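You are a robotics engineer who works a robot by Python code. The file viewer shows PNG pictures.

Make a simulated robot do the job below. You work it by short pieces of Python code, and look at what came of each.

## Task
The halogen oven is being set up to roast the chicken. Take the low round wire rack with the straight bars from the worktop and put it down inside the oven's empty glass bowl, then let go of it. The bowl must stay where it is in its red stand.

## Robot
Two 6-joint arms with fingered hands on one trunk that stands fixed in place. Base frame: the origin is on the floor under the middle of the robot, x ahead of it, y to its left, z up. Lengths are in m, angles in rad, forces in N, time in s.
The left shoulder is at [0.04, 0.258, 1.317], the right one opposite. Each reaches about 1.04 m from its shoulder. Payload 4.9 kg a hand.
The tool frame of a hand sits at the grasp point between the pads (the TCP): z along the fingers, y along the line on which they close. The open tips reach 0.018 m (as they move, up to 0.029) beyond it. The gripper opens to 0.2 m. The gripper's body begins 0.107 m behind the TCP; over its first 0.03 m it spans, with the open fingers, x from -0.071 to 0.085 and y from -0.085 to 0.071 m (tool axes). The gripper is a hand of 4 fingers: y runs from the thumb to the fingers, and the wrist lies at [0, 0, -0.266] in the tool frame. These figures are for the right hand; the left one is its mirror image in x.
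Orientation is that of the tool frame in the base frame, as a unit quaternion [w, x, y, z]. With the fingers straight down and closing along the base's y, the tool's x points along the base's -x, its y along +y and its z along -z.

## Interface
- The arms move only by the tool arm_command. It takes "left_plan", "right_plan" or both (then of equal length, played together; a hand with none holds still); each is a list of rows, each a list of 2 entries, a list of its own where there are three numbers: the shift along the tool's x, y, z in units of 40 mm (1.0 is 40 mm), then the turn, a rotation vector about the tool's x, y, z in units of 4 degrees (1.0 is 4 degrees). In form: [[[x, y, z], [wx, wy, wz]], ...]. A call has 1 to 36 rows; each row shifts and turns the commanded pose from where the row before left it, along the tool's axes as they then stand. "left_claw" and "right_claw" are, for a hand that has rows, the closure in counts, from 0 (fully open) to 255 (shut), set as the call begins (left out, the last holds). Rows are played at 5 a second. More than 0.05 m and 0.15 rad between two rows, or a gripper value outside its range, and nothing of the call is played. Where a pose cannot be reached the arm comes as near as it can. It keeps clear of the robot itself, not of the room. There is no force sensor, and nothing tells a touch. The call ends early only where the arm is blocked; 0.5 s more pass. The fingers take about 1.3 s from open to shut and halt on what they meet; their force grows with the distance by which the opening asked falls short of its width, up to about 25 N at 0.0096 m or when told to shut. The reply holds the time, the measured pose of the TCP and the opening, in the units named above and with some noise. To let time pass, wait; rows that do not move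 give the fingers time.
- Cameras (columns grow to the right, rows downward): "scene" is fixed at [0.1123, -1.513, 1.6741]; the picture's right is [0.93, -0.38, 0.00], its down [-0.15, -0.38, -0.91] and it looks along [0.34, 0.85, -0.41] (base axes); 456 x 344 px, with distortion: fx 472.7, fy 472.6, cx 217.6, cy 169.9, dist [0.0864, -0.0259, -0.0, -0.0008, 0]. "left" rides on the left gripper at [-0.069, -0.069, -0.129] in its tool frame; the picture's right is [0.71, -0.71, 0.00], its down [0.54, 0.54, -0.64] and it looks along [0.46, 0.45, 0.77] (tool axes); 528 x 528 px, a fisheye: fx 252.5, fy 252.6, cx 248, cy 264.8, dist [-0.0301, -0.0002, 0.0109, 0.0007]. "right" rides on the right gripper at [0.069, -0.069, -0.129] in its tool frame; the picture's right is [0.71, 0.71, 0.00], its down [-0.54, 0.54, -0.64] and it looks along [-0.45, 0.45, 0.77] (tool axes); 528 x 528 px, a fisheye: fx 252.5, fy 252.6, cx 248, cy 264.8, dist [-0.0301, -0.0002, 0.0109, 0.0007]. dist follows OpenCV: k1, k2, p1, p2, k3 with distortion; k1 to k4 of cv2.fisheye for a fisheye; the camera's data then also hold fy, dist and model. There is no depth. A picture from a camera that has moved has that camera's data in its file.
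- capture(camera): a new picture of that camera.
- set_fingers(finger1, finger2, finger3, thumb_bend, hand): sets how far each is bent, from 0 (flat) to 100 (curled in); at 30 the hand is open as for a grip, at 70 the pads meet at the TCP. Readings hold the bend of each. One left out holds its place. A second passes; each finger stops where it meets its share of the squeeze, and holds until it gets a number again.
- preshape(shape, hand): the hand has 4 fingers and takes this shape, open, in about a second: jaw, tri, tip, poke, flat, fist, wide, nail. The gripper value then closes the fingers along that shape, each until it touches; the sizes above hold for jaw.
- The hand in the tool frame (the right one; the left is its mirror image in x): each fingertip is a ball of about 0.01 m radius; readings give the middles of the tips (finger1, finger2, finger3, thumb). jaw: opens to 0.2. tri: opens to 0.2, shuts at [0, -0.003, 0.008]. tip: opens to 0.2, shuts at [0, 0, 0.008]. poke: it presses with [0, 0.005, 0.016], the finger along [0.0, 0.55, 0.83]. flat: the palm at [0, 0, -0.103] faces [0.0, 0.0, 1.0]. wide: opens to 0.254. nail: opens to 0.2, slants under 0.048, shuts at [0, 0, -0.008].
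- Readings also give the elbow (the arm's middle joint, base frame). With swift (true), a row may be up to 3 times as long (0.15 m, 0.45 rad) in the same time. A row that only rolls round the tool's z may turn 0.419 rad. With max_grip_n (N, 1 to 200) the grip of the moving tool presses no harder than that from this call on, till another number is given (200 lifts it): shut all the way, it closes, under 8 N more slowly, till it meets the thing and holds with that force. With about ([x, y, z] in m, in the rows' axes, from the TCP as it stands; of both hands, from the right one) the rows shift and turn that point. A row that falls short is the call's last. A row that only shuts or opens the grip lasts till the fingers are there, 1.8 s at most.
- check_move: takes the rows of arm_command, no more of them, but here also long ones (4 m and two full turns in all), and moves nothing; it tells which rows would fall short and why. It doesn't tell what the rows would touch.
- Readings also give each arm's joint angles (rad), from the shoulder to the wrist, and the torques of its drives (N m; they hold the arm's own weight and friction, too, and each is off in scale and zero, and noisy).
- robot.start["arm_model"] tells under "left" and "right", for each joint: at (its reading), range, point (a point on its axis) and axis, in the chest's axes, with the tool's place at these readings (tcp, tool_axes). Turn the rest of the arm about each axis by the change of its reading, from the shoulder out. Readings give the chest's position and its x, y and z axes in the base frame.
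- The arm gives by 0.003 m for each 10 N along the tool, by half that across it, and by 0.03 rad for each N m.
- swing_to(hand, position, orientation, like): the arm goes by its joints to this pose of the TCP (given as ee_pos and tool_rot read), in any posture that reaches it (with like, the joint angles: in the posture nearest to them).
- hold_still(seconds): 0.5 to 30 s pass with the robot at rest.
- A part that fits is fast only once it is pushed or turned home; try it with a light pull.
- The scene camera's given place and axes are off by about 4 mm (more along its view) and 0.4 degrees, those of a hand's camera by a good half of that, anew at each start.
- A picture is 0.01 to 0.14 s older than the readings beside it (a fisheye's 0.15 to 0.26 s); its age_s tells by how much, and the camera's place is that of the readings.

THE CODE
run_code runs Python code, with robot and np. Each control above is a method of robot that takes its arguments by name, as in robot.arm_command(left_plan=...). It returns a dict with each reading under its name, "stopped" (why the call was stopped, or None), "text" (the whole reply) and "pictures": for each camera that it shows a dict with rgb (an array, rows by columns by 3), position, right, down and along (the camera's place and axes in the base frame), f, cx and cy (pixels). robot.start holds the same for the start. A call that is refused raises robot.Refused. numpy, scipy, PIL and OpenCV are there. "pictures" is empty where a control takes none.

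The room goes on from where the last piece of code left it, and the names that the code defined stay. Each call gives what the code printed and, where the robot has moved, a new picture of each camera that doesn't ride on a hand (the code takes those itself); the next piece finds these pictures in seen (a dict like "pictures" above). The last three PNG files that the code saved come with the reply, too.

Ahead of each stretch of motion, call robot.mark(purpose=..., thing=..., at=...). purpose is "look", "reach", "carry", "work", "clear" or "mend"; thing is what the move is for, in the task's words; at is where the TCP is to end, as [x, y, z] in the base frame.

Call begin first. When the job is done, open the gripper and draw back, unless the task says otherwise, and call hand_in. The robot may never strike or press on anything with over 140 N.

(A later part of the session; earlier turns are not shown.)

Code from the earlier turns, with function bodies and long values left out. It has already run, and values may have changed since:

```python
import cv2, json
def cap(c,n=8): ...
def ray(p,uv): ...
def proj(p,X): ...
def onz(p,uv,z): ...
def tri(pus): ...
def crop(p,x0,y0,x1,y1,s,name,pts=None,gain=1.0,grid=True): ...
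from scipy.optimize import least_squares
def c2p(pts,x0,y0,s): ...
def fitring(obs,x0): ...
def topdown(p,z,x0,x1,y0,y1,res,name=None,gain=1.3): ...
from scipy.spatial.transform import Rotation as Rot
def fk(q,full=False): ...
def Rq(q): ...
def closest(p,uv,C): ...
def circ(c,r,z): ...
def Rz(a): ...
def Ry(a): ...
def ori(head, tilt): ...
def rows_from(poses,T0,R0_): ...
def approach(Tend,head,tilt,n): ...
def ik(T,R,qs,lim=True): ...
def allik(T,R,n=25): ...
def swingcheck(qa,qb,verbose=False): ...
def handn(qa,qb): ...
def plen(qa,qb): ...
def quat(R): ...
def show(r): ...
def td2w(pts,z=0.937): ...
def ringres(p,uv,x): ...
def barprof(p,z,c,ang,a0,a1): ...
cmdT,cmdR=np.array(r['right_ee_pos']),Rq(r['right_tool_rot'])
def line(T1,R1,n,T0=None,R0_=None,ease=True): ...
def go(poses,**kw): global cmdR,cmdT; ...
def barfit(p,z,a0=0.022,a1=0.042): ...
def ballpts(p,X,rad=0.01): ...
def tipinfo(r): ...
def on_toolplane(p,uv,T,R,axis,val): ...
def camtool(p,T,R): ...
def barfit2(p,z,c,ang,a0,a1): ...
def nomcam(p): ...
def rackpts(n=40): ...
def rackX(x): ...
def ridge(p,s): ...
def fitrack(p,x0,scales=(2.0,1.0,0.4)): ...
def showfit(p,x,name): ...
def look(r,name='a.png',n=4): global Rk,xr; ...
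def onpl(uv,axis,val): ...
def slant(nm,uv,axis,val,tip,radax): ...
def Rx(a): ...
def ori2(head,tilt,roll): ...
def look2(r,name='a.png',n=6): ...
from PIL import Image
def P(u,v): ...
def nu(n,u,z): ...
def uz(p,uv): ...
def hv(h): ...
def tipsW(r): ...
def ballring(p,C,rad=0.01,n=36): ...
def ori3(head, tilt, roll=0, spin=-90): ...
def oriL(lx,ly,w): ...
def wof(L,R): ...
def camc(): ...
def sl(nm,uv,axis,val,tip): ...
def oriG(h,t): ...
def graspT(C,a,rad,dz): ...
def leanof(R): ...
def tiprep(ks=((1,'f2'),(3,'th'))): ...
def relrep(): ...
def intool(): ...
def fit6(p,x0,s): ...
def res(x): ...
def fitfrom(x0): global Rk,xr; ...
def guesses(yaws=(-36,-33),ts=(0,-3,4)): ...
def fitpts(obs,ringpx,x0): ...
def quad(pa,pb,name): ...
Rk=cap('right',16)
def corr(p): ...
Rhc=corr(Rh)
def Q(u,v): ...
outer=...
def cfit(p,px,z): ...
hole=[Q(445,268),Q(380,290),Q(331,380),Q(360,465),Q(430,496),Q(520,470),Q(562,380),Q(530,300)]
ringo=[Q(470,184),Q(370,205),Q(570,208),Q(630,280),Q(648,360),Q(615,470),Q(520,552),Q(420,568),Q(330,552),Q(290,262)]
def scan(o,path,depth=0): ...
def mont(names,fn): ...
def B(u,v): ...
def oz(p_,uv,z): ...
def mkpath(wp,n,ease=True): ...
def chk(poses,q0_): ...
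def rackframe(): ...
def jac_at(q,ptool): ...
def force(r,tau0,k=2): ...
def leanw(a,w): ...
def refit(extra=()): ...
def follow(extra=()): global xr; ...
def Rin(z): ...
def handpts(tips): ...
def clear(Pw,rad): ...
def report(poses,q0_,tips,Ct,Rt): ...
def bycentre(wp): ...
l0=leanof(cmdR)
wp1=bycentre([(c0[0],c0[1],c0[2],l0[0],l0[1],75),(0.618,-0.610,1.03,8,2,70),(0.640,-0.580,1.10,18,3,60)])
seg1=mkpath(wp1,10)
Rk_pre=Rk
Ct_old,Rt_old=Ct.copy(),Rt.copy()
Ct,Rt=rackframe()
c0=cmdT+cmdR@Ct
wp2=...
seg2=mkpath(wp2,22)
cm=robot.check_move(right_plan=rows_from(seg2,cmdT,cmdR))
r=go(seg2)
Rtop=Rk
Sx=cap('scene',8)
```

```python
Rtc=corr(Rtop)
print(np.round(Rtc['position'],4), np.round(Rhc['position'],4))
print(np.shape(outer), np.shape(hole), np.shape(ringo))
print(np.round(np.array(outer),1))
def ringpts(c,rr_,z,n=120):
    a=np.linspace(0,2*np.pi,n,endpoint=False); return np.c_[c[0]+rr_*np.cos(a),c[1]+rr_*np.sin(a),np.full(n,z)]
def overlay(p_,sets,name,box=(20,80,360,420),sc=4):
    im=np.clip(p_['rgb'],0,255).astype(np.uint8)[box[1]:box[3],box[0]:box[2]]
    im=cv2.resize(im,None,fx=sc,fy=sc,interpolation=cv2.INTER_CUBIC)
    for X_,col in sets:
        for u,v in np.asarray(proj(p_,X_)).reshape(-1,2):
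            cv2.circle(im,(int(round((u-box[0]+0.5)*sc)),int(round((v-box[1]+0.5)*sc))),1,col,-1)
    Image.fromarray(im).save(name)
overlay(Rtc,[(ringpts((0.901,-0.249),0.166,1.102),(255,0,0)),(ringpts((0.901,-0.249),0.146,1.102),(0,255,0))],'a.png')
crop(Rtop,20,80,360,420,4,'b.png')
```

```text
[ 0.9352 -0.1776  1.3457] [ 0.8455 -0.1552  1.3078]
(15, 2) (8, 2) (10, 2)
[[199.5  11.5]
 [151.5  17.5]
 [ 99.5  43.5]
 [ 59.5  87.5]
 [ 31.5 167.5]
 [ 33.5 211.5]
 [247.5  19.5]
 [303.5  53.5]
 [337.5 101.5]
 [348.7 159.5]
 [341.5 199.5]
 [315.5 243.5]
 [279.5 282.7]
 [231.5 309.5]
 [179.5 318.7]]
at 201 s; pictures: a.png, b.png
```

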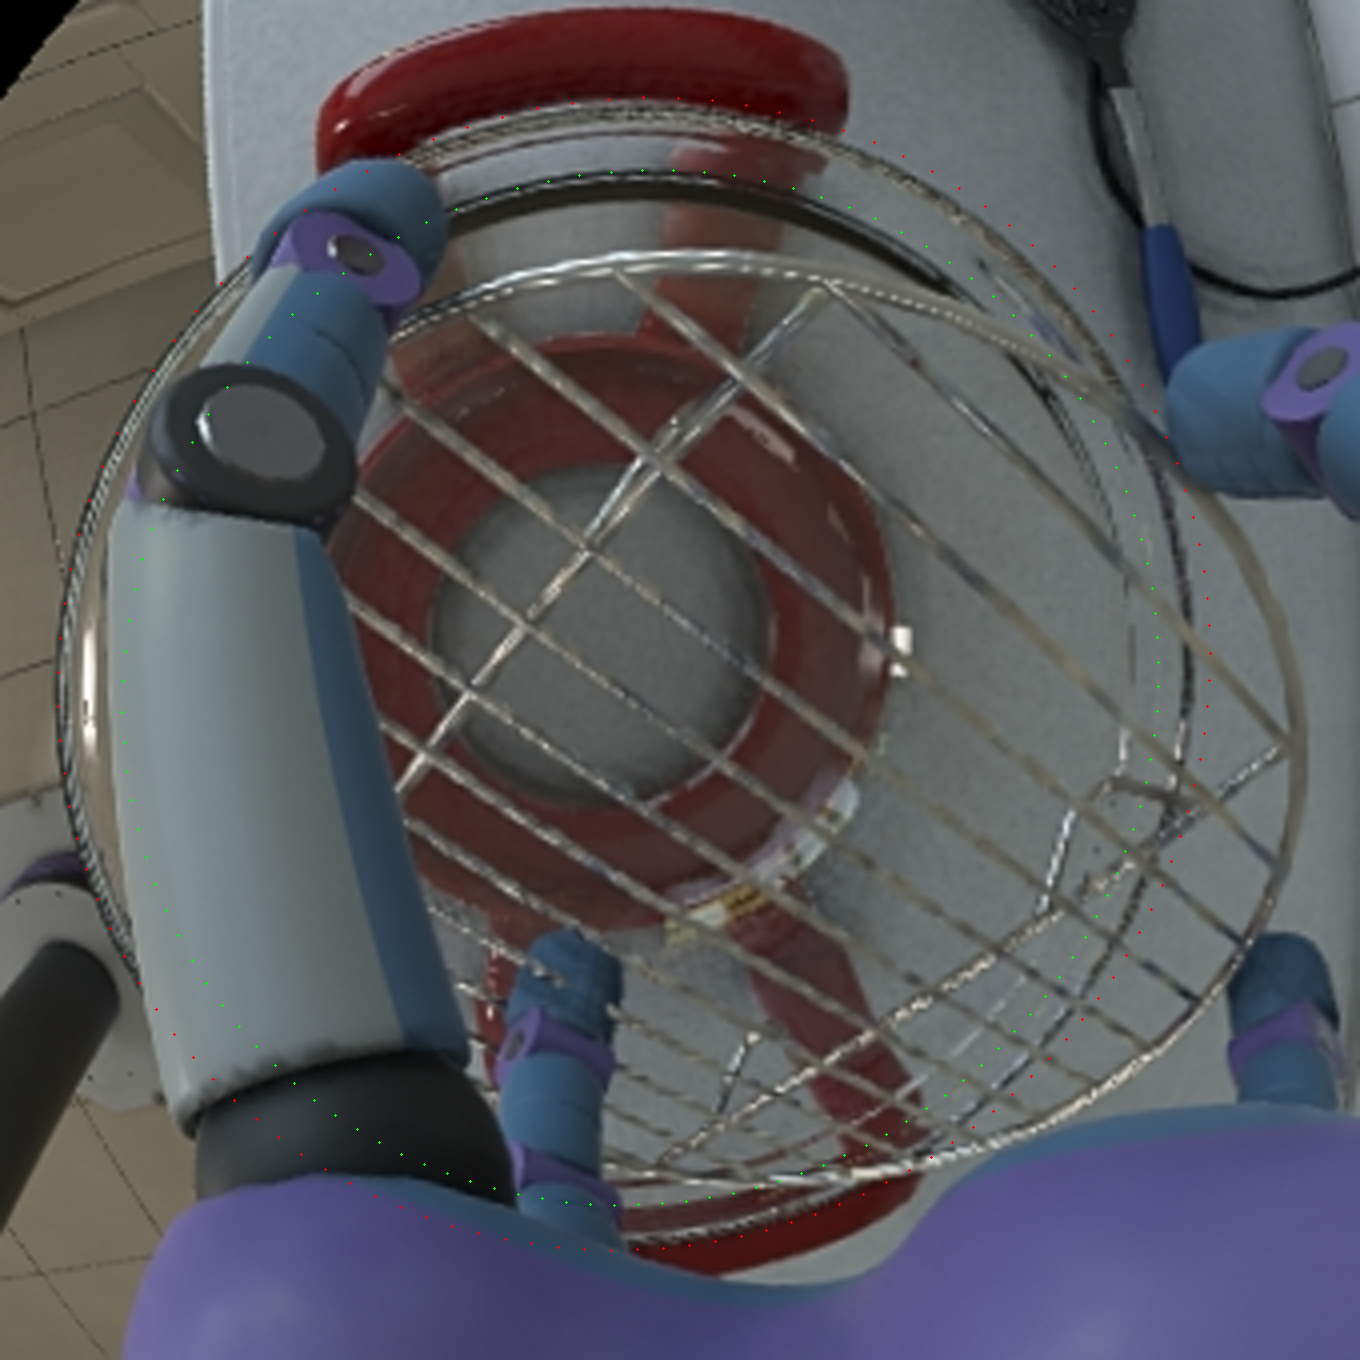

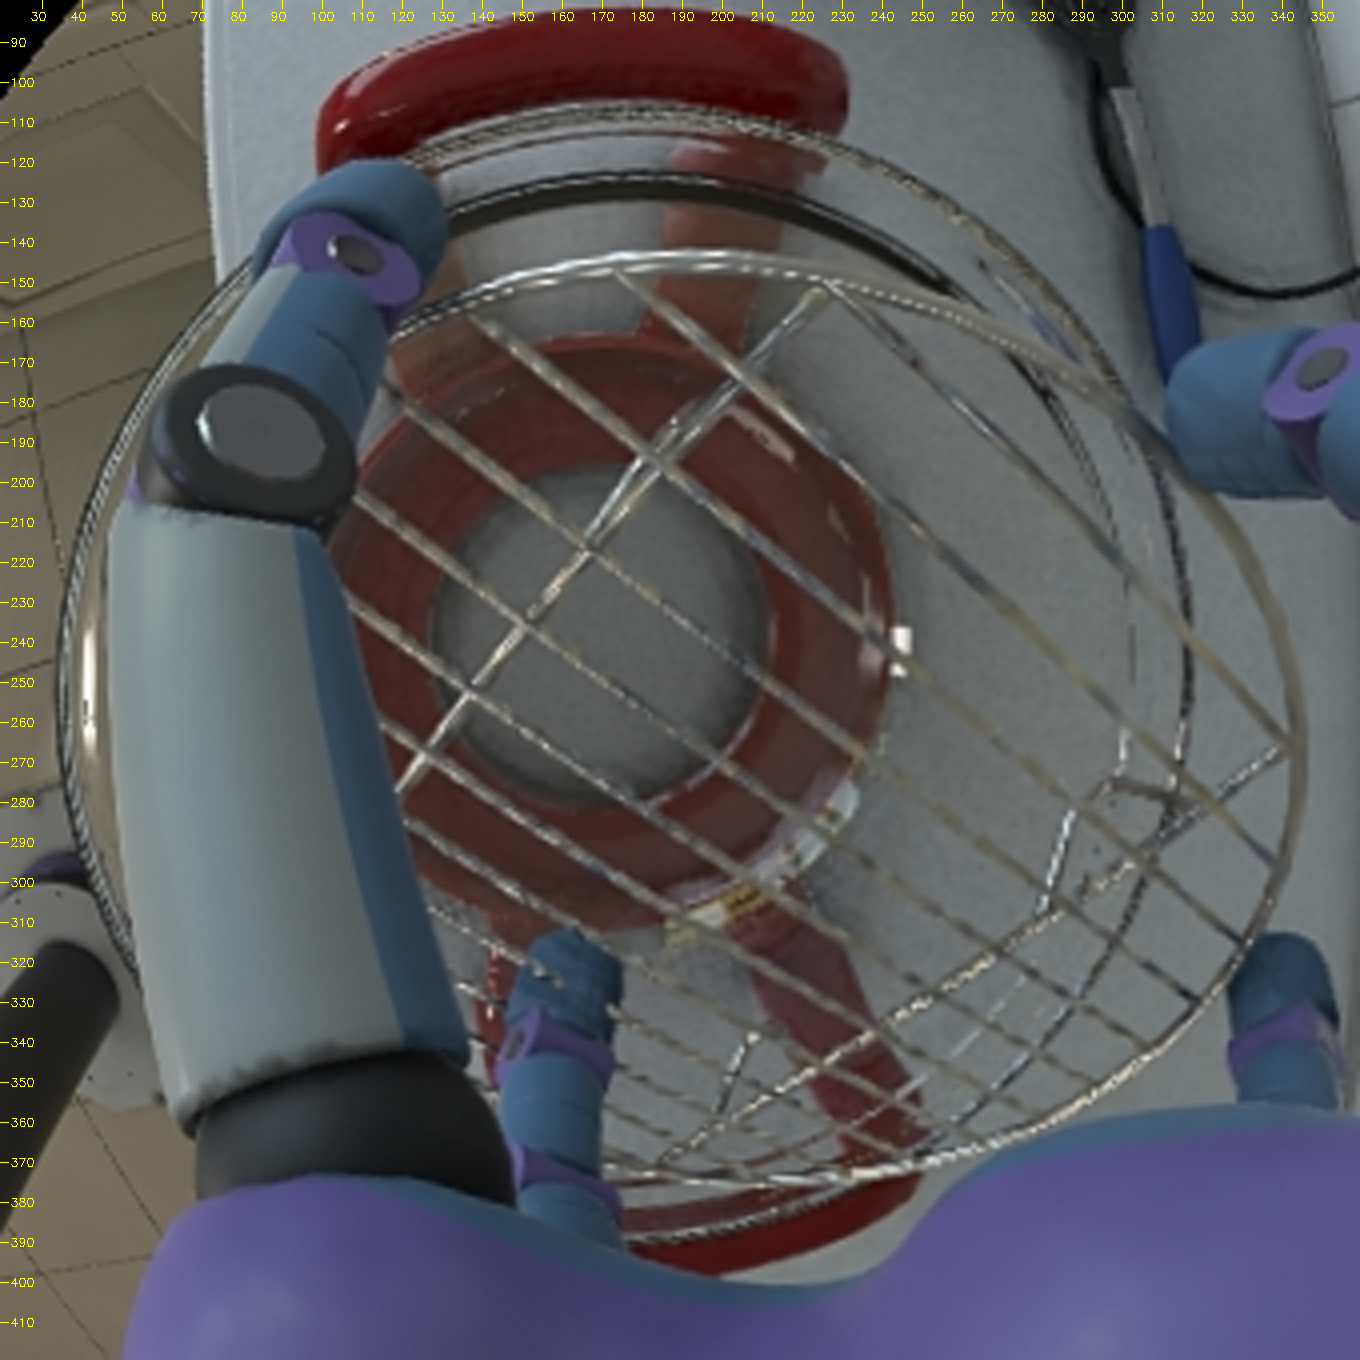

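```python
def C4(l): return np.array([(20+u/4-0.5,80+v/4-0.5) for u,v in l])
outer2=C4([(630,99),(500,117),(760,115),(850,142),(950,200),(1060,305),(1115,385),(1178,500),(1195,620),(1190,740),(1150,880),(1090,995),(1000,1100),(800,1212),(680,1246),(130,965),(82,860),(57,720),(63,590),(100,465),(150,370),(220,285)])
hole2=C4([(600,464),(690,490),(752,555),(770,635),(745,725),(680,785),(600,805),(520,785),(455,720),(432,640),(450,555),(510,490)])
ring2_=C4([(600,337),(500,352),(370,450),(870,500),(893,600),(887,690),(640,930),(440,895)])
def jointfit(a,b,x0,fixz=None):
    def res(x):
        z=x[3] if fixz is None else fixz
        out=[]
        for p_,uv in ((Rhc,a),(Rtc,b)):
            X_=np.asarray(onz(p_,np.array(uv,float),z)).reshape(-1,3)
            out+=list(np.hypot(X_[:,0]-x[0],X_[:,1]-x[1])-x[2])
        return np.array(out)
    s=least_squares(res,x0); print(np.round(s.x,4),'rms',np.round(np.sqrt(np.mean(s.fun**2)),4)); return s.x
jointfit(outer,outer2,[0.9,-0.249,0.166,1.10])
jointfit(hole,hole2,[0.9,-0.249,0.07,0.93])
jointfit(ringo,ring2_,[0.9,-0.249,0.12,0.93])
for z in (1.09,1.095,1.10,1.105):
    for p_,uv in ((Rhc,outer),(Rtc,outer2)):
        X_=np.asarray(onz(p_,np.array(uv,float),z)).reshape(-1,3)
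        s=least_squares(lambda x: np.hypot(X_[:,0]-x[0],X_[:,1]-x[1])-x[2],[0.9,-0.25,0.16]); print(z,np.round(s.x,4),np.round(np.std(s.fun),4))
for z in (0.92,0.935,0.95):
    for p_,uv in ((Rhc,hole),(Rtc,hole2)):
        X_=np.asarray(onz(p_,np.array(uv,float),z)).reshape(-1,3)
        s=least_squares(lambda x: np.hypot(X_[:,0]-x[0],X_[:,1]-x[1])-x[2],[0.9,-0.25,0.16]); print('hole',z,np.round(s.x,4),np.round(np.std(s.fun),4))
```

```text
[ 0.8994 -0.245   0.1593  1.1091] rms 0.0015
[ 0.8999 -0.2453  0.0713  0.9383] rms 0.0015
[ 0.8993 -0.243   0.1203  0.958 ] rms 0.0016
1.09 [ 0.904  -0.2542  0.1748] 0.0018
1.09 [ 0.8968 -0.2501  0.172 ] 0.0014
1.095 [ 0.9027 -0.2519  0.1708] 0.0018
1.095 [ 0.8976 -0.2487  0.1686] 0.0013
1.1 [ 0.9013 -0.2496  0.1668] 0.0017
1.1 [ 0.8983 -0.2473  0.1653] 0.0013
1.105 [ 0.9    -0.2474  0.1628] 0.0017
1.105 [ 0.8991 -0.2459  0.1619] 0.0013
hole 0.92 [ 0.9021 -0.2505  0.0755] 0.0018
hole 0.92 [ 0.8986 -0.2478  0.074 ] 0.0008
hole 0.935 [ 0.8999 -0.2469  0.0726] 0.0017
hole 0.935 [ 0.8999 -0.2453  0.0714] 0.0008
hole 0.95 [ 0.8977 -0.2432  0.0697] 0.0017
hole 0.95 [ 0.9012 -0.2428  0.0688] 0.0008
at 201 s; pictures: none, as the robot has not moved
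```

```python
BCX,BCY=0.8997,-0.247
def Rin(z): return np.interp(z,[0.951,0.956,0.965,0.977,1.0,1.03,1.06,1.105],[0.10,0.114,0.124,0.128,0.134,0.138,0.141,0.143])
zz=np.linspace(0.951,1.105,60)
prof=np.vstack([np.c_[np.linspace(0,0.10,41),np.full(41,0.951)],np.c_[Rin(zz),zz],np.c_[np.linspace(0.143,0.166,8),np.full(8,1.107)]])
Ct=np.array([-0.058,0.001,-0.003]); Rt=Rt_old.copy()
OFFM=np.array([0.002,-0.003,0.001])
seg3=line(np.array([0.940,-0.2427,1.085]),oriL(31.5,0,0),10)
report([(T_+OFFM,R__) for T_,R__ in seg3],r['right_joint angles'],r['right_fingertips'],Ct,Rt)
cm=robot.check_move(right_plan=rows_from(seg3,cmdT,cmdR)); print(cm['text'])
if 'every row is in reach' in cm['text']:
    robot.mark(purpose="carry", thing="low round wire rack", at=[0.942,-0.246,1.086])
    r=go(seg3)
    follow()
    Sx=cap('scene',8); crop(Sx,220,80,380,240,6,'c.png')
```

```text
[ 0.943 -0.248  1.192] c [ 0.892 -0.249  1.164] q [ 1.49 -0.01  0.42  0.47 -1.61  2.06] 0.0 rack b,h [0.03 0.07] hand b,c,k,h [0.07  0.05  0.096 0.123]
[ 0.943 -0.248  1.182] c [ 0.892 -0.249  1.154] q [ 1.46 -0.01  0.44  0.47 -1.61  2.06] 0.0 rack b,h [0.027 0.063] hand b,c,k,h [0.061 0.056 0.1   0.119]
[ 0.942 -0.248  1.17 ] c [ 0.892 -0.249  1.142] q [ 1.43 -0.01  0.47  0.47 -1.6   2.06] 0.0 rack b,h [0.024 0.054] hand b,c,k,h [0.049 0.063 0.106 0.115]
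[ 0.942 -0.248  1.157] c [ 0.892 -0.249  1.129] q [ 1.41 -0.01  0.48  0.46 -1.6   2.06] 0.0 rack b,h [0.023 0.046] hand b,c,k,h [0.037 0.073 0.112 0.111]
[ 0.942 -0.247  1.143] c [ 0.891 -0.248  1.115] q [ 1.38 -0.02  0.5   0.46 -1.58  2.05] 0.0 rack b,h [0.023 0.039] hand b,c,k,h [0.024 0.084 0.115 0.109]
[ 0.942 -0.247  1.129] c [ 0.891 -0.248  1.101] q [ 1.36 -0.02  0.51  0.45 -1.57  2.05] 0.0 rack b,h [0.022 0.036] hand b,c,k,h [0.014 0.09  0.118 0.104]
[ 0.942 -0.246  1.115] c [ 0.891 -0.247  1.087] q [ 1.34 -0.02  0.52  0.44 -1.55  2.04] 0.0 rack b,h [0.022 0.035] hand b,c,k,h [0.008 0.096 0.12  0.098]
[ 0.942 -0.246  1.103] c [ 0.891 -0.247  1.075] q [ 1.32 -0.02  0.52  0.44 -1.53  2.03] 0.0 rack b,h [0.021 0.036] hand b,c,k,h [0.008 0.102 0.122 0.093]
[ 0.942 -0.246  1.093] c [ 0.891 -0.247  1.065] q [ 1.31 -0.02  0.52  0.43 -1.52  2.03] 0.0 rack b,h [0.02  0.036] hand b,c,k,h [0.007 0.106 0.125 0.091]
[ 0.942 -0.246  1.086] c [ 0.891 -0.247  1.058] q [ 1.3  -0.02  0.52  0.42 -1.5   2.02] 0.0 rack b,h [0.02  0.036] hand b,c,k,h [0.007 0.109 0.127 0.088]
every row is in reach
right fingertips at the last pose, as now bent (base frame): [[1.001, -0.246, 1.112], [0.944, -0.362, 1.081], [0.848, -0.247, 1.023], [0.946, -0.133, 1.08]]
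t 203.6 stopped None pos [0.9441, -0.2464, 1.0866] rot [-0.002, 0.962, 0.0, 0.272] gap 0.1148 fingers bend [48.0, 26.0, 28.0, 31.0]
 tips [[0.0634, 0.0, 0.0085], [-0.0006, 0.1161, 0.0053], [-0.113, 0.0015, 0.0045], [0.0005, -0.113, 0.0076]]
 q [1.314, -0.016, 0.0, 0.485, 0.421, -1.482, 2.014] tau [38.56, -1.13, -0.08, 13.9, 0.04, 0.73, -0.01]
 err [ 0.0041 -0.0037  0.0016] [ 0.22 -0.08  0.06]
 rack [  0.8923  -0.2506   1.0596 -89.246    0.4418  29.2537] score 2.98 [np.float64(2.98), np.float64(2.91), np.float64(1.77), np.float64(2.18), np.float64(2.5), np.float64(1.77), np.float64(2.23), np.float64(2.48), np.float64(2.23), np.float64(1.17), np.float64(1.17), np.float64(1.36), np.float64(1.17), np.float64(1.72), np.float64(1.37)]
 in tool: centre [-0.0576  0.0007 -0.0048] rel tilt 2.33 f2 [ 0.1159  0.0564 -0.0066  0.1289] th [-0.1131  0.0595 -0.0111  0.1278]
    f1 [ 0.0004  0.1215 -0.0083]
    f2 [ 0.1159  0.0564 -0.0066]
    f3 [ 0.0004 -0.0549 -0.0115]
    th [-0.1131  0.0595 -0.0111]
at 204 s; pictures: scene, a.png, c.png
```

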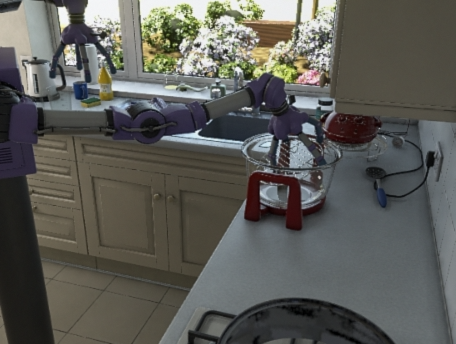

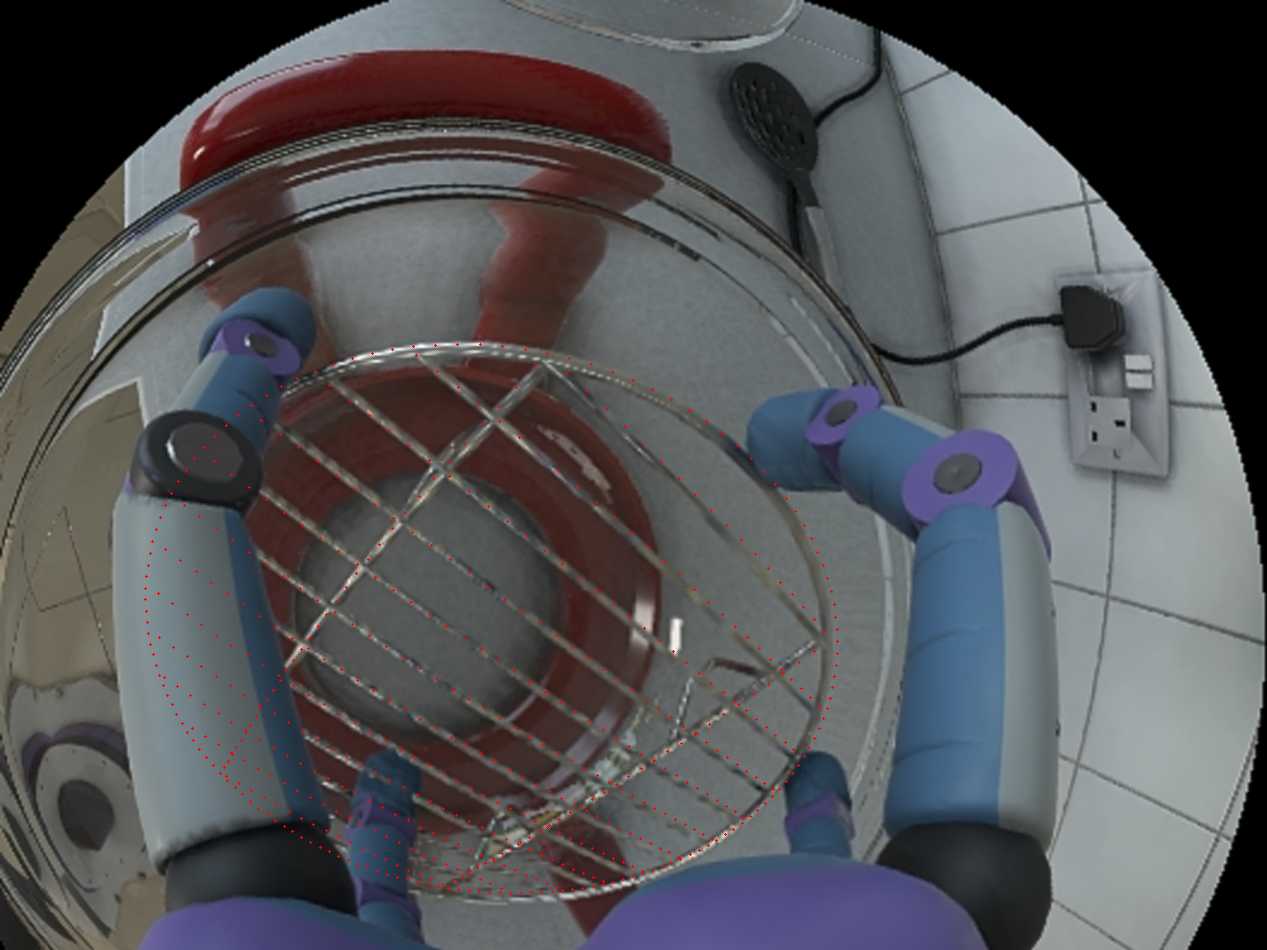

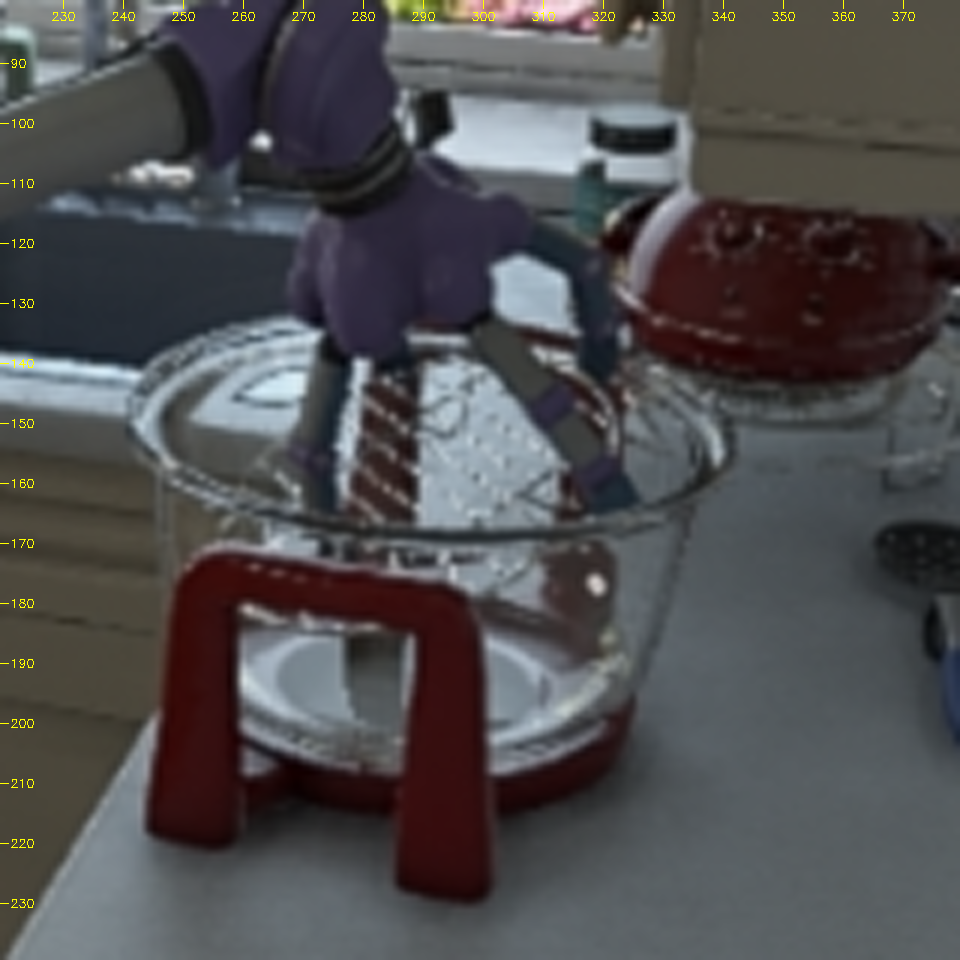

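```python
Ct,Rt=rackframe()
r=robot.set_fingers(finger3=20,hand='right'); show(r)
def follow2(tilts=(3,6,9,12,15,18),depths=(0.011,0.005),rolls=(0,4,-4)):
    # guesses hung on finger 3's tip
    Rn=Rq(r['right_tool_rot']); Tn=np.array(r['right_ee_pos']); t3=np.array(r['right_fingertips'][2])
    Rb=np.array([[0,1,0],[1,0,0],[0,0,-1.]])
    gs=[]
    for a in tilts:
        for dp in depths:
            for ro in rolls:
                Rr_=Rb@Rot.from_euler('xy',[-a,ro],degrees=True).as_matrix()
                Cc=t3-Rr_@np.array([0,-0.054,-dp])
                gs.append(list(Tn+Rn@Cc)+list(Rot.from_matrix(Rn@Rr_).as_euler('ZYX',degrees=True)))
    import io,contextlib
    b=io.StringIO()
    with contextlib.redirect_stdout(b): fitfrom(gs)
    t=b.getvalue(); i=t.find('[np.float'); j=t.find(']\n',i); print(t[:i]+t[j+1:])
follow2()
```

```text
t 204.7 stopped None pos [0.9442, -0.2467, 1.0867] rot [-0.002, 0.962, 0.0, 0.272] gap 0.1167 fingers bend [47.0, 26.0, 16.0, 31.0]
 tips [[0.0677, 0.0005, 0.0085], [-0.0006, 0.1161, 0.0053], [-0.1305, 0.0011, -0.006], [0.0005, -0.113, 0.0076]]
 q [1.312, -0.014, 0.0, 0.487, 0.422, -1.482, 2.014] tau [38.61, -0.98, -0.08, 13.72, 0.02, 0.85, -0.05]
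 rack [  0.8786  -0.2507   1.0426 -90.2423  -0.3306  11.4004] score 3.97 
 in tool: centre [-0.0784  0.0006  0.0025] rel tilt 20.23 f2 [0.1155 0.0744 0.0231 0.1374] th [-0.1136  0.0754  0.0236  0.1364]
    f1 [-1.000e-04  1.392e-01  4.480e-02]
    f2 [0.1155 0.0744 0.0231]
    f3 [ 0.0006 -0.0518 -0.0101]
    th [-0.1136  0.0754  0.0236]
at 205 s; pictures: scene, a.png
```

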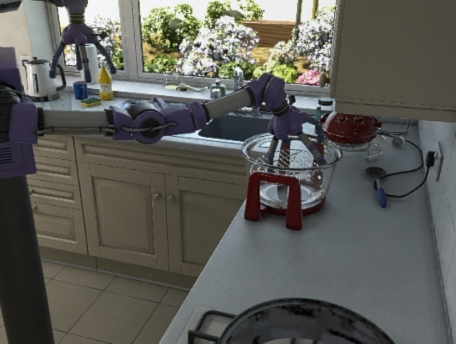

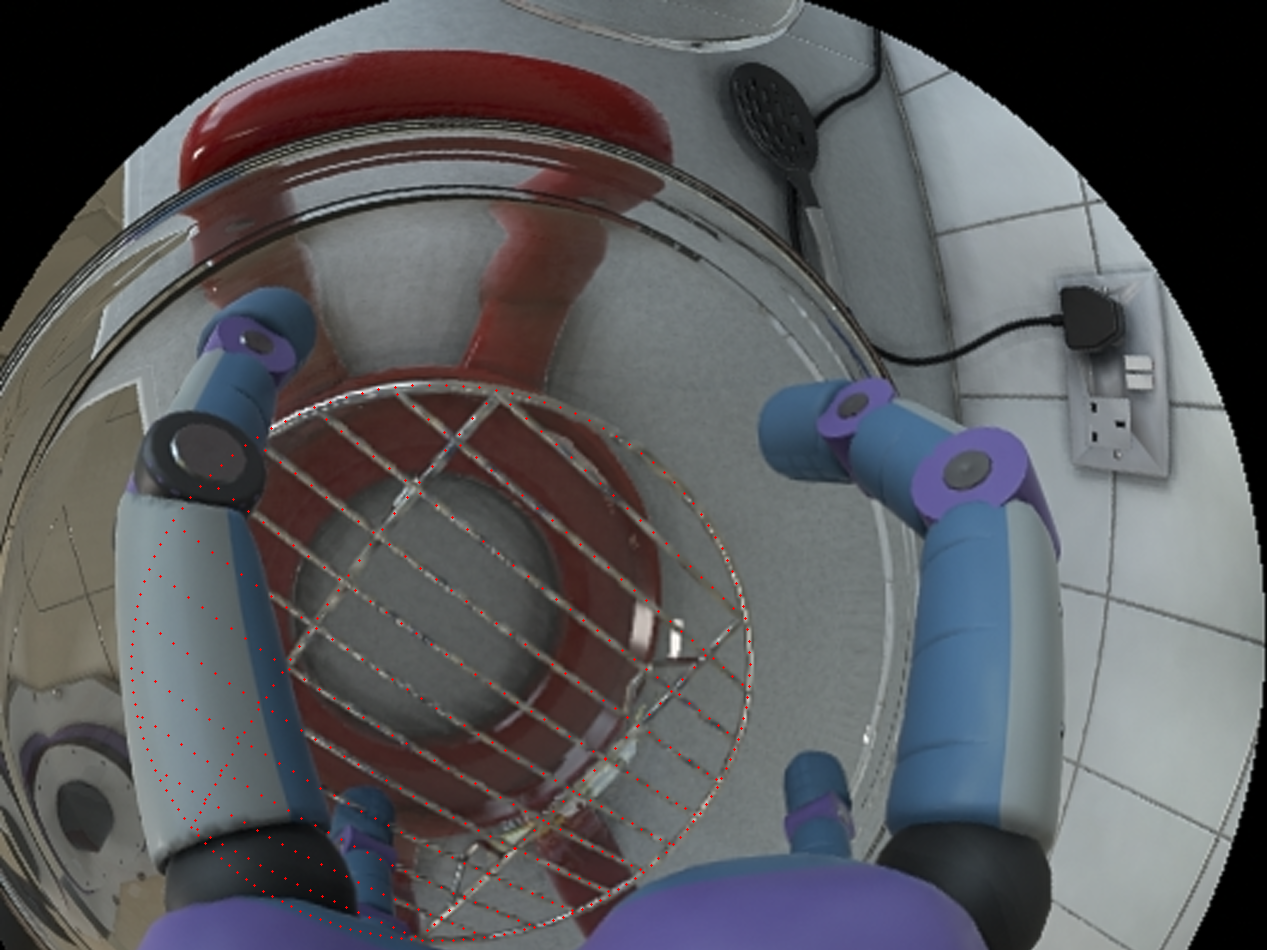

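```python
r=robot.set_fingers(finger1=58,finger2=51,thumb_bend=51,hand='right'); show(r)
follow2(tilts=(14,17,20,23),depths=(0.010,))
```

```text
t 206.0 stopped None pos [0.9442, -0.2466, 1.0868] rot [-0.002, 0.962, 0.0, 0.272] gap 0.0712 fingers bend [57.0, 44.0, 16.0, 40.0]
 tips [[0.0436, -0.0004, 0.0077], [0.0001, 0.0741, 0.0144], [-0.1305, 0.0011, -0.006], [0.0005, -0.0744, 0.0143]]
 q [1.312, -0.014, 0.0, 0.487, 0.422, -1.482, 2.014] tau [38.97, -0.99, 0.0, 13.66, 0.0, 0.83, -0.04]
 rack [  0.8785  -0.251    1.0425 -90.2134  -0.1061  11.2148] score 3.38 
 in tool: centre [-0.0785  0.0009  0.0025] rel tilt 20.41 f2 [0.073  0.0781 0.0158 0.1069] th [-0.0755  0.0779  0.017   0.1084]
    f1 [-0.0015  0.1162  0.0377]
    f2 [0.073  0.0781 0.0158]
    f3 [ 0.0004 -0.0517 -0.0102]
    th [-0.0755  0.0779  0.017 ]
at 206 s; pictures: scene, a.png
```

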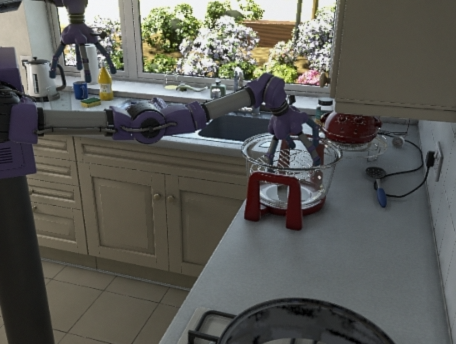

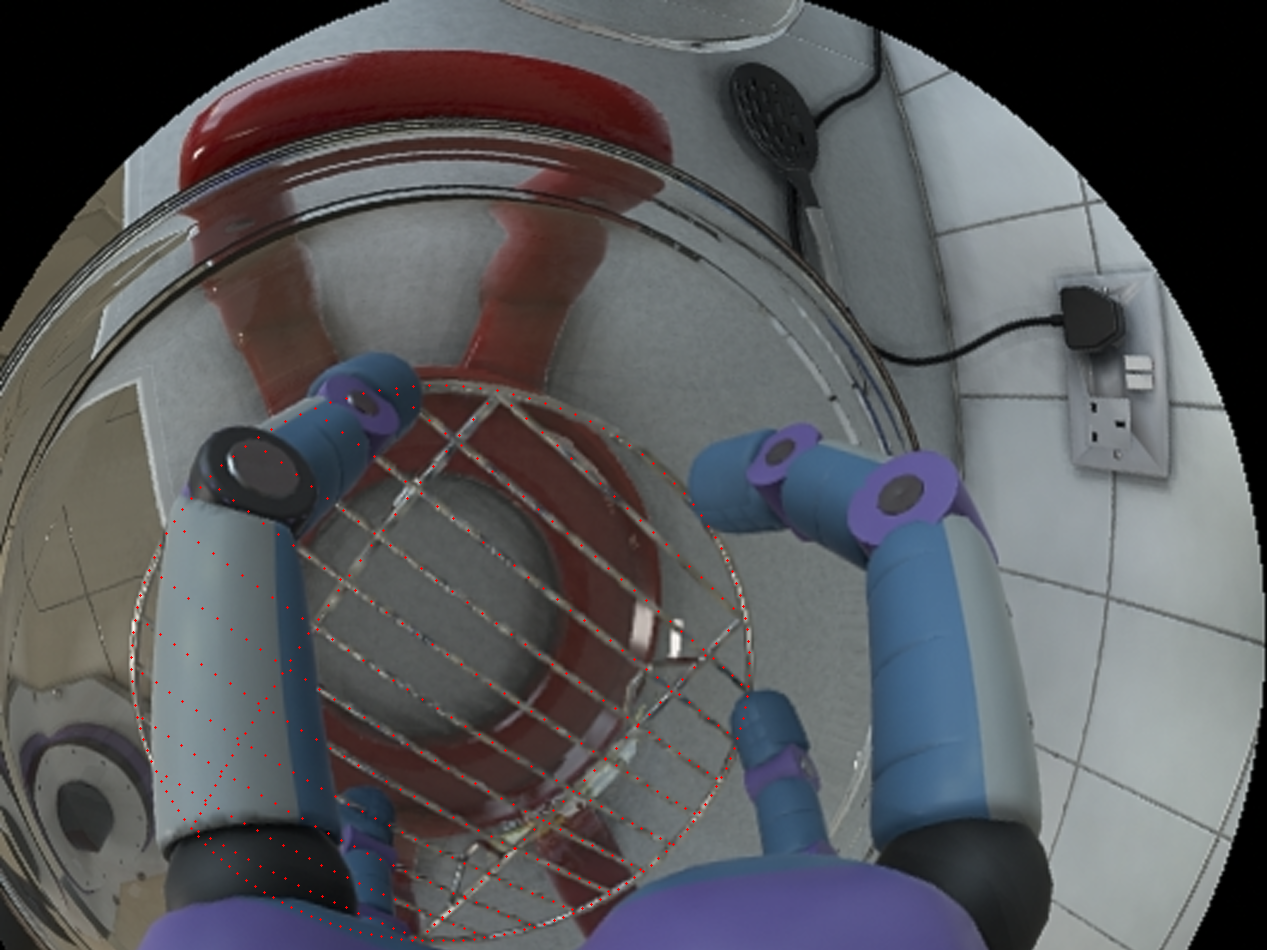

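```python
r=robot.set_fingers(finger3=31,hand='right'); show(r)
follow2(tilts=(8,11,14,17),depths=(0.010,0.005),rolls=(0,))
```

```text
t 206.9 stopped None pos [0.9442, -0.2466, 1.0868] rot [-0.002, 0.962, 0.0, 0.272] gap 0.0563 fingers bend [57.0, 50.0, 14.0, 51.0]
 tips [[0.0436, -0.0004, 0.0077], [0.0001, 0.0597, 0.0092], [-0.1338, -0.0003, -0.0064], [0.0001, -0.057, 0.0082]]
 q [1.312, -0.014, 0.0, 0.487, 0.422, -1.482, 2.014] tau [38.62, -1.19, 0.0, 13.8, -0.02, 0.79, -0.05]
 rack [  0.8764  -0.2497   1.0368 -90.1429   1.6758   8.1257] score 2.94 
 in tool: centre [-0.0833 -0.0004  0.0063] rel tilt 23.49 f2 [0.0587 0.0781 0.0321 0.0977] th [-0.058   0.0769  0.03    0.0963]
    f1 [-0.0021  0.117   0.0493]
    f2 [0.0587 0.0781 0.0321]
    f3 [ 0.0006 -0.0513 -0.0085]
    th [-0.058   0.0769  0.03  ]
at 207 s; pictures: scene, a.png
```

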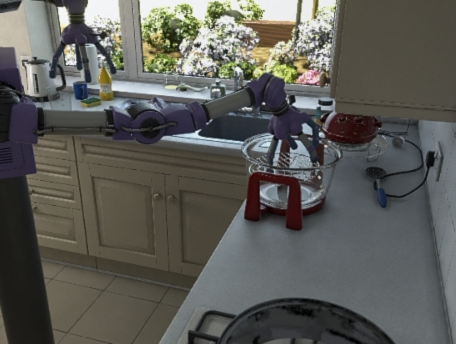

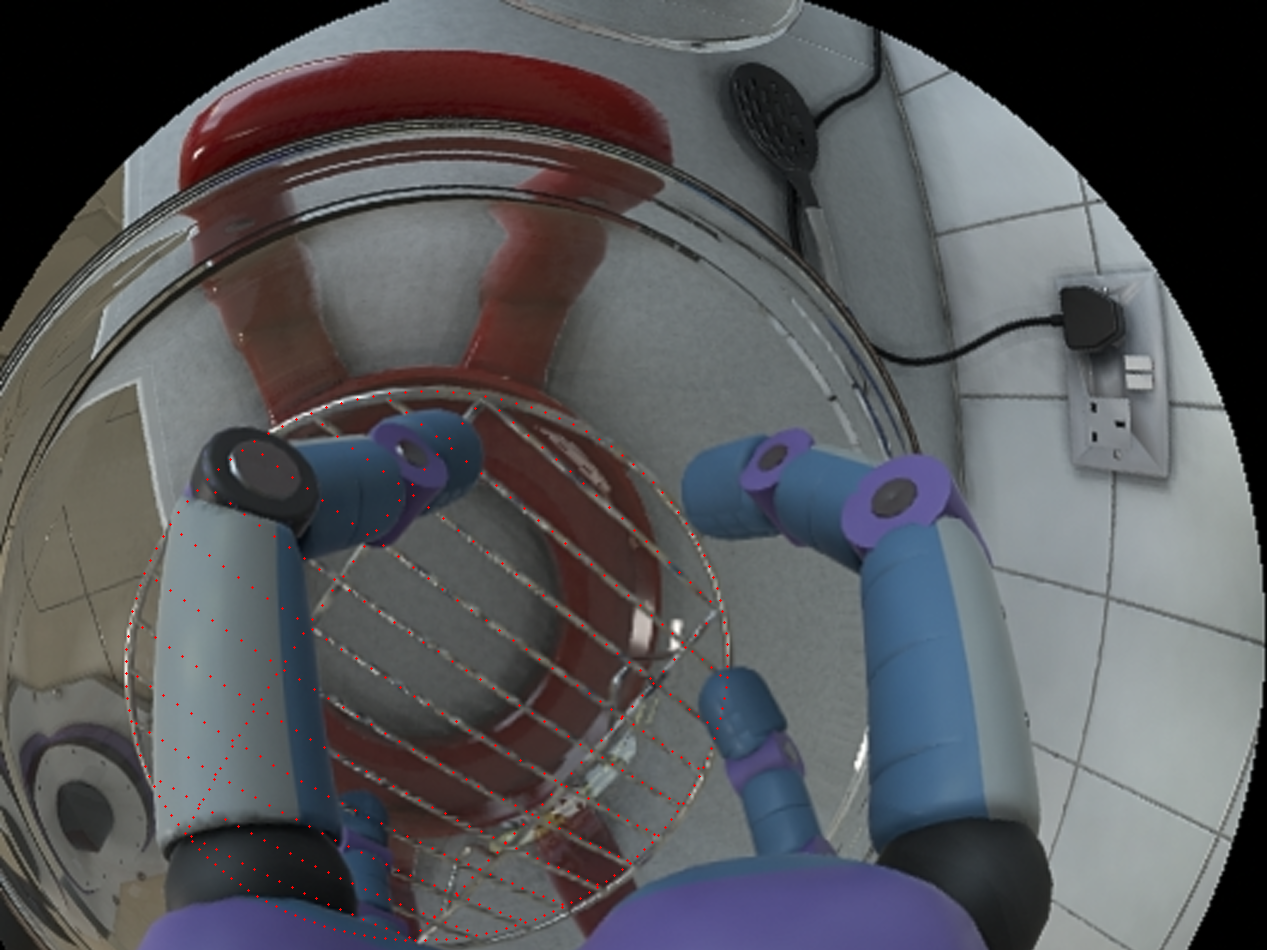

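```python
print(r['text'][r['text'].find('right_ee_pos'):])
r=robot.hold_still(seconds=0.5); show(r)
follow2(tilts=(11,14,17,20,23,26),depths=(0.009,),rolls=(0,))
```

```text
right_ee_pos: [0.9442, -0.2466, 1.0868]
right_tool_rot: [-0.002, 0.962, 0.0, 0.272]
right_finger_gap: 0.0563
right_shape: fingers
right_bend: [57.0, 50.0, 14.0, 51.0]
right_fingertips: [[0.0436, -0.0004, 0.0077], [0.0001, 0.0597, 0.0092], [-0.1338, -0.0003, -0.0064], [0.0001, -0.057, 0.0082]]
right_joint angles: [1.312, -0.014, 0.0, 0.487, 0.422, -1.482, 2.014]
right_joint torques: [38.62, -1.19, 0.0, 13.8, -0.02, 0.79, -0.05]
right_elbow: [0.407, -0.2534, 1.251]
chest position: [-0.0007, 0.0002, 1.316]
chest axes: [[1.0, 0.0, 0.0], [0.0, 1.0, 0.0], [0.0, 0.0, 1.0]]
t 207.6 stopped None pos [0.9442, -0.2466, 1.0867] rot [-0.002, 0.962, 0.0, 0.272] gap 0.0563 fingers bend [57.0, 51.0, 14.0, 51.0]
 tips [[0.0436, -0.0004, 0.0077], [-0.0003, 0.0581, 0.0091], [-0.1347, 0.0009, -0.007], [0.0001, -0.057, 0.0082]]
 q [1.312, -0.014, 0.0, 0.487, 0.422, -1.482, 2.014] tau [38.92, -1.19, -0.07, 13.49, 0.03, 0.79, 0.01]
 rack [  0.8764  -0.2496   1.035  -90.2188   1.7035   6.7754] score 2.77 
 in tool: centre [-0.0843 -0.0005  0.0079] rel tilt 24.84 f2 [0.057  0.0772 0.0357 0.096 ] th [-0.058   0.0763  0.0337  0.0958]
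    f1 [-0.0023  0.116   0.0539]
    f2 [0.057  0.0772 0.0357]
    f3 [ 0.002  -0.052  -0.0076]
    th [-0.058   0.0763  0.0337]
at 208 s; pictures: scene, a.png
```

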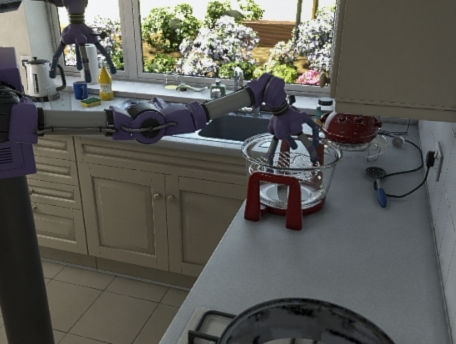

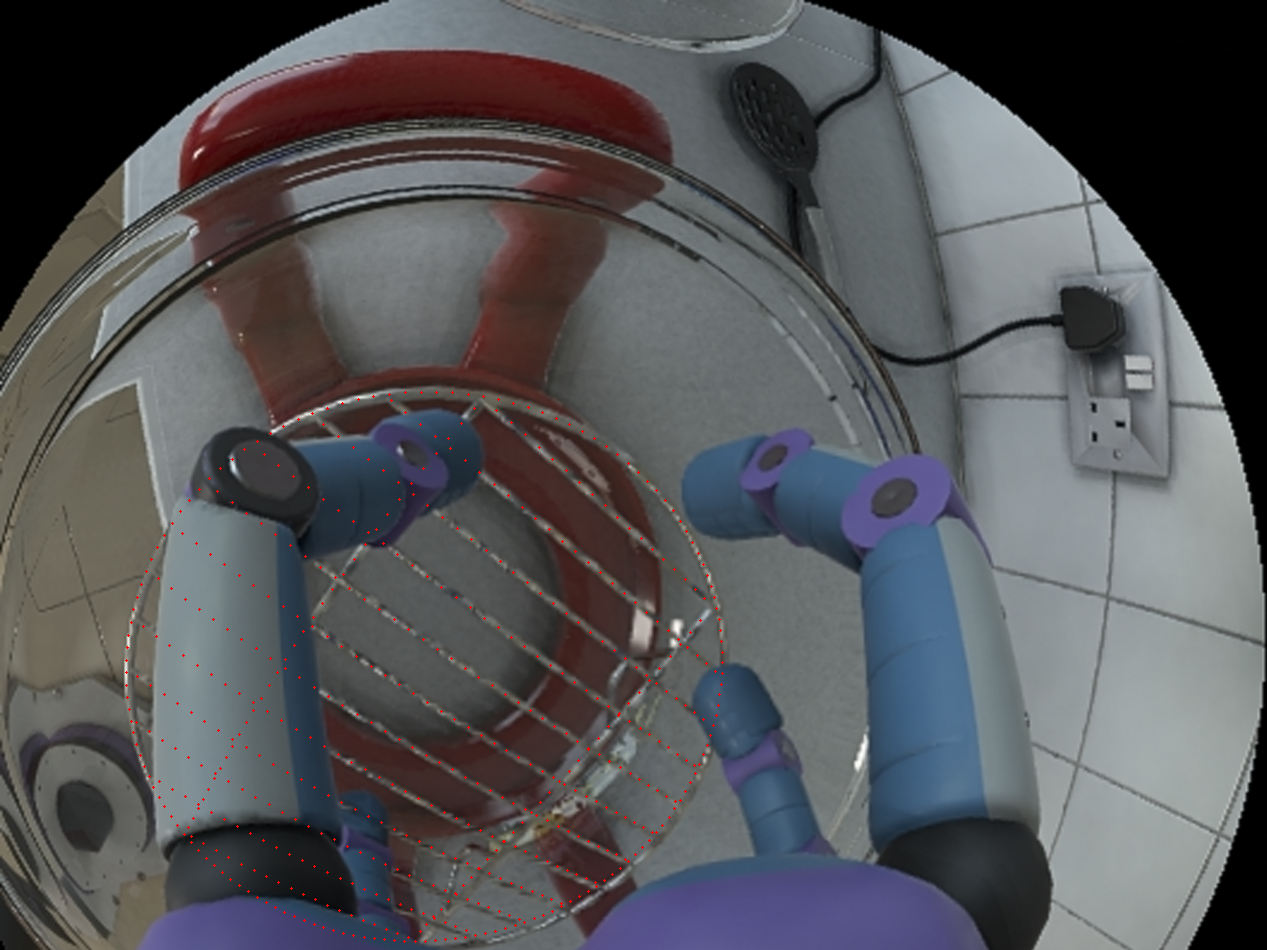

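```python
r=robot.arm_command(right_plan=[[[0,0,0],[0,0,0]]],right_claw=70); show(r)
follow2(tilts=(7,10,13,16,20,25),depths=(0.008,0.002),rolls=(0,))
```

```text
t 209.1 stopped None pos [0.9441, -0.2466, 1.0868] rot [-0.002, 0.962, 0.0, 0.272] gap 0.1831 wide bend [37.0, 30.0, 38.0, 33.0]
 tips [[0.0915, 0.0, 0.01], [0.0005, 0.1092, 0.0065], [-0.0901, 0.0027, 0.0105], [0.0, -0.0994, 0.0087]]
 q [1.314, -0.014, 0.0, 0.483, 0.422, -1.482, 2.014] tau [38.59, -0.74, -0.2, 13.82, -0.03, 0.87, -0.08]
 rack [  0.9271  -0.2482   1.0592 -92.0519  -2.124   27.8612] score 2.18 
 in tool: centre [-0.0283 -0.0018  0.0139] rel tilt 3.74 f2 [0.111  0.0297 0.0034 0.1149] th [-0.0974  0.0265  0.0122  0.101 ]
    f1 [0.0008 0.1193 0.0116]
    f2 [0.111  0.0297 0.0034]
    f3 [ 0.0053 -0.0619 -0.0008]
    th [-0.0974  0.0265  0.0122]
at 209 s; pictures: scene, a.png
```

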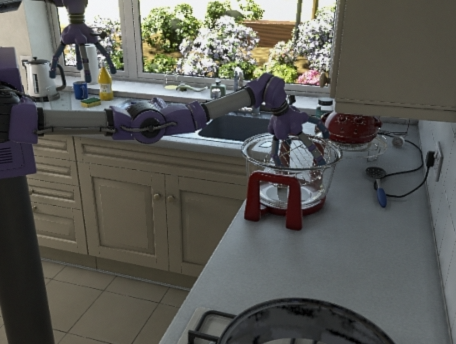

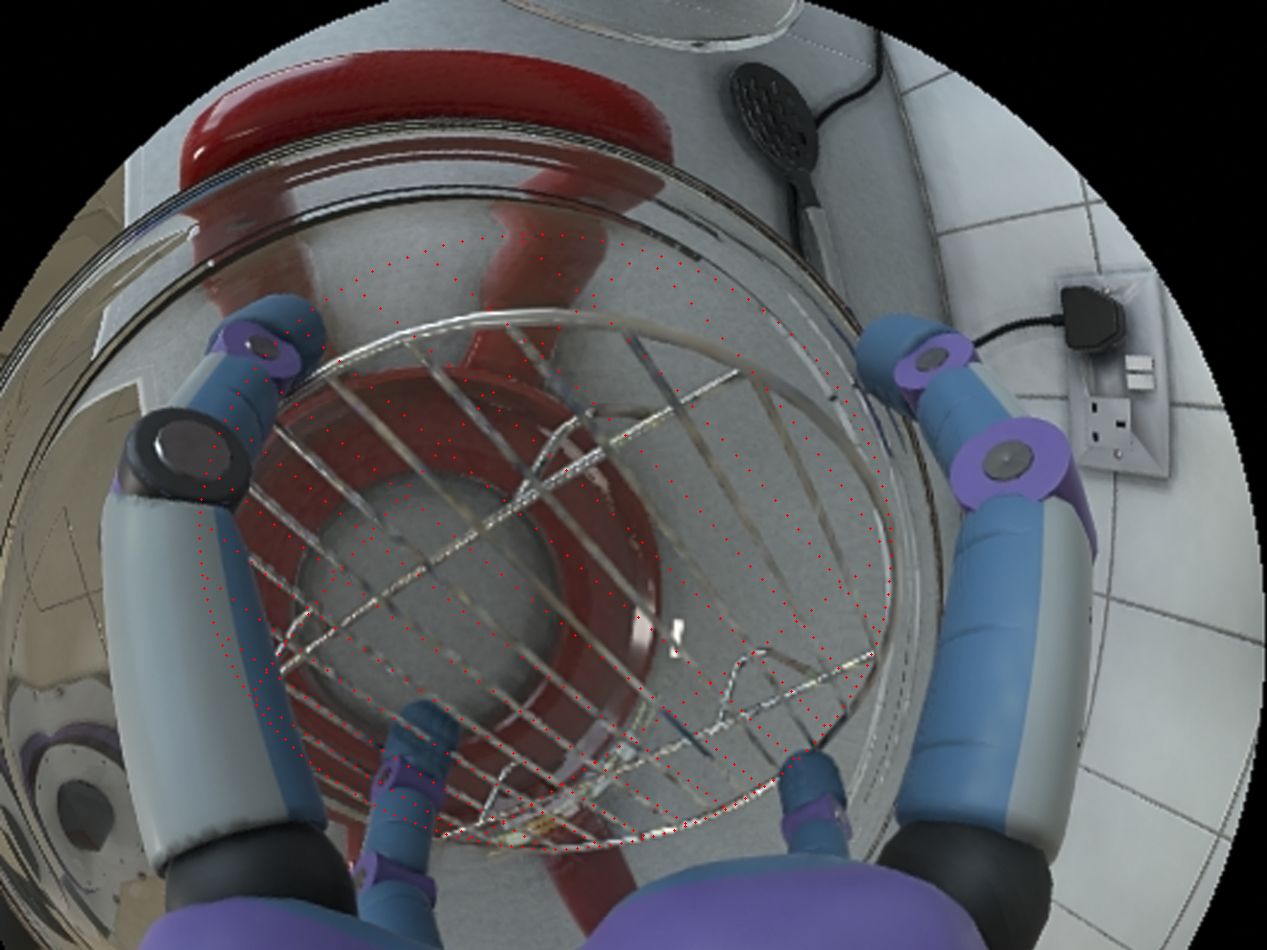

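```python
Rk=cap('right',8)
Rkc=corr(Rk)
def P24(u,v): return ((u+0.5)/2.4-0.5,(v+0.5)/2.4-0.5)
def manual(obs,ringpx,x0):
    Xo=np.array([o[0] for o in obs],float); uo=np.array([P24(*o[1]) for o in obs]); ur=np.array([P24(*p_) for p_ in ringpx])
    a=np.linspace(0,2*np.pi,1440); RG=np.c_[0.115*np.cos(a),0.115*np.sin(a),0*a]
    def res(x):
        M_=Rot.from_euler('ZYX',x[3:],degrees=True).as_matrix()
        e=(np.asarray(proj(Rk,x[:3]+Xo@M_.T)).reshape(-1,2)-uo).ravel()
        g_=np.asarray(proj(Rk,x[:3]+RG@M_.T)).reshape(-1,2)
        return np.r_[e,np.linalg.norm(g_[None]-ur[:,None],axis=2).min(1)]
    s=least_squares(res,x0,x_scale=[1e-3]*3+[1]*3,diff_step=1e-4); print(np.round(s.x,4),'rms',round(float(np.sqrt(np.mean(s.fun**2))),2)); return s.x
xm=manual([((-0.057,0.0999,0),(738,373)),((0.057,0.0999,0),(876,654)),((0.057,-0.0999,0),(440,836))],
          [(330,365),(420,330),(540,314),(660,337),(800,400),(870,485),(890,580),(845,715),(700,820),(560,851),(350,805),(280,420)],[0.92,-0.26,1.06,-105,0,25])
fitfrom([xm])
crop(Rk,130,250,230,380,8,'b.png')
Sx=cap('scene',8); crop(Sx,220,80,380,240,6,'c.png')
```

```text
[  0.9147  -0.2625   1.058  -97.4657   9.6207  30.6629] rms 1.73
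 rack [  0.9123  -0.2616   1.0605 -96.3231  11.1325  30.4784] score 3.78 [np.float64(3.78)]
 in tool: centre [-0.0402  0.0115  0.005 ] rel tilt -0.16 f2 [0.0876 0.0587 0.0088 0.1054] th [-0.1156  0.0183 -0.0155  0.117 ]
    f1 [-0.0361  0.1271 -0.0065]
    f2 [0.0876 0.0587 0.0088]
    f3 [ 0.0015 -0.0506 -0.0062]
    th [-0.1156  0.0183 -0.0155]
at 209 s; pictures: a.png, b.png, c.png
```

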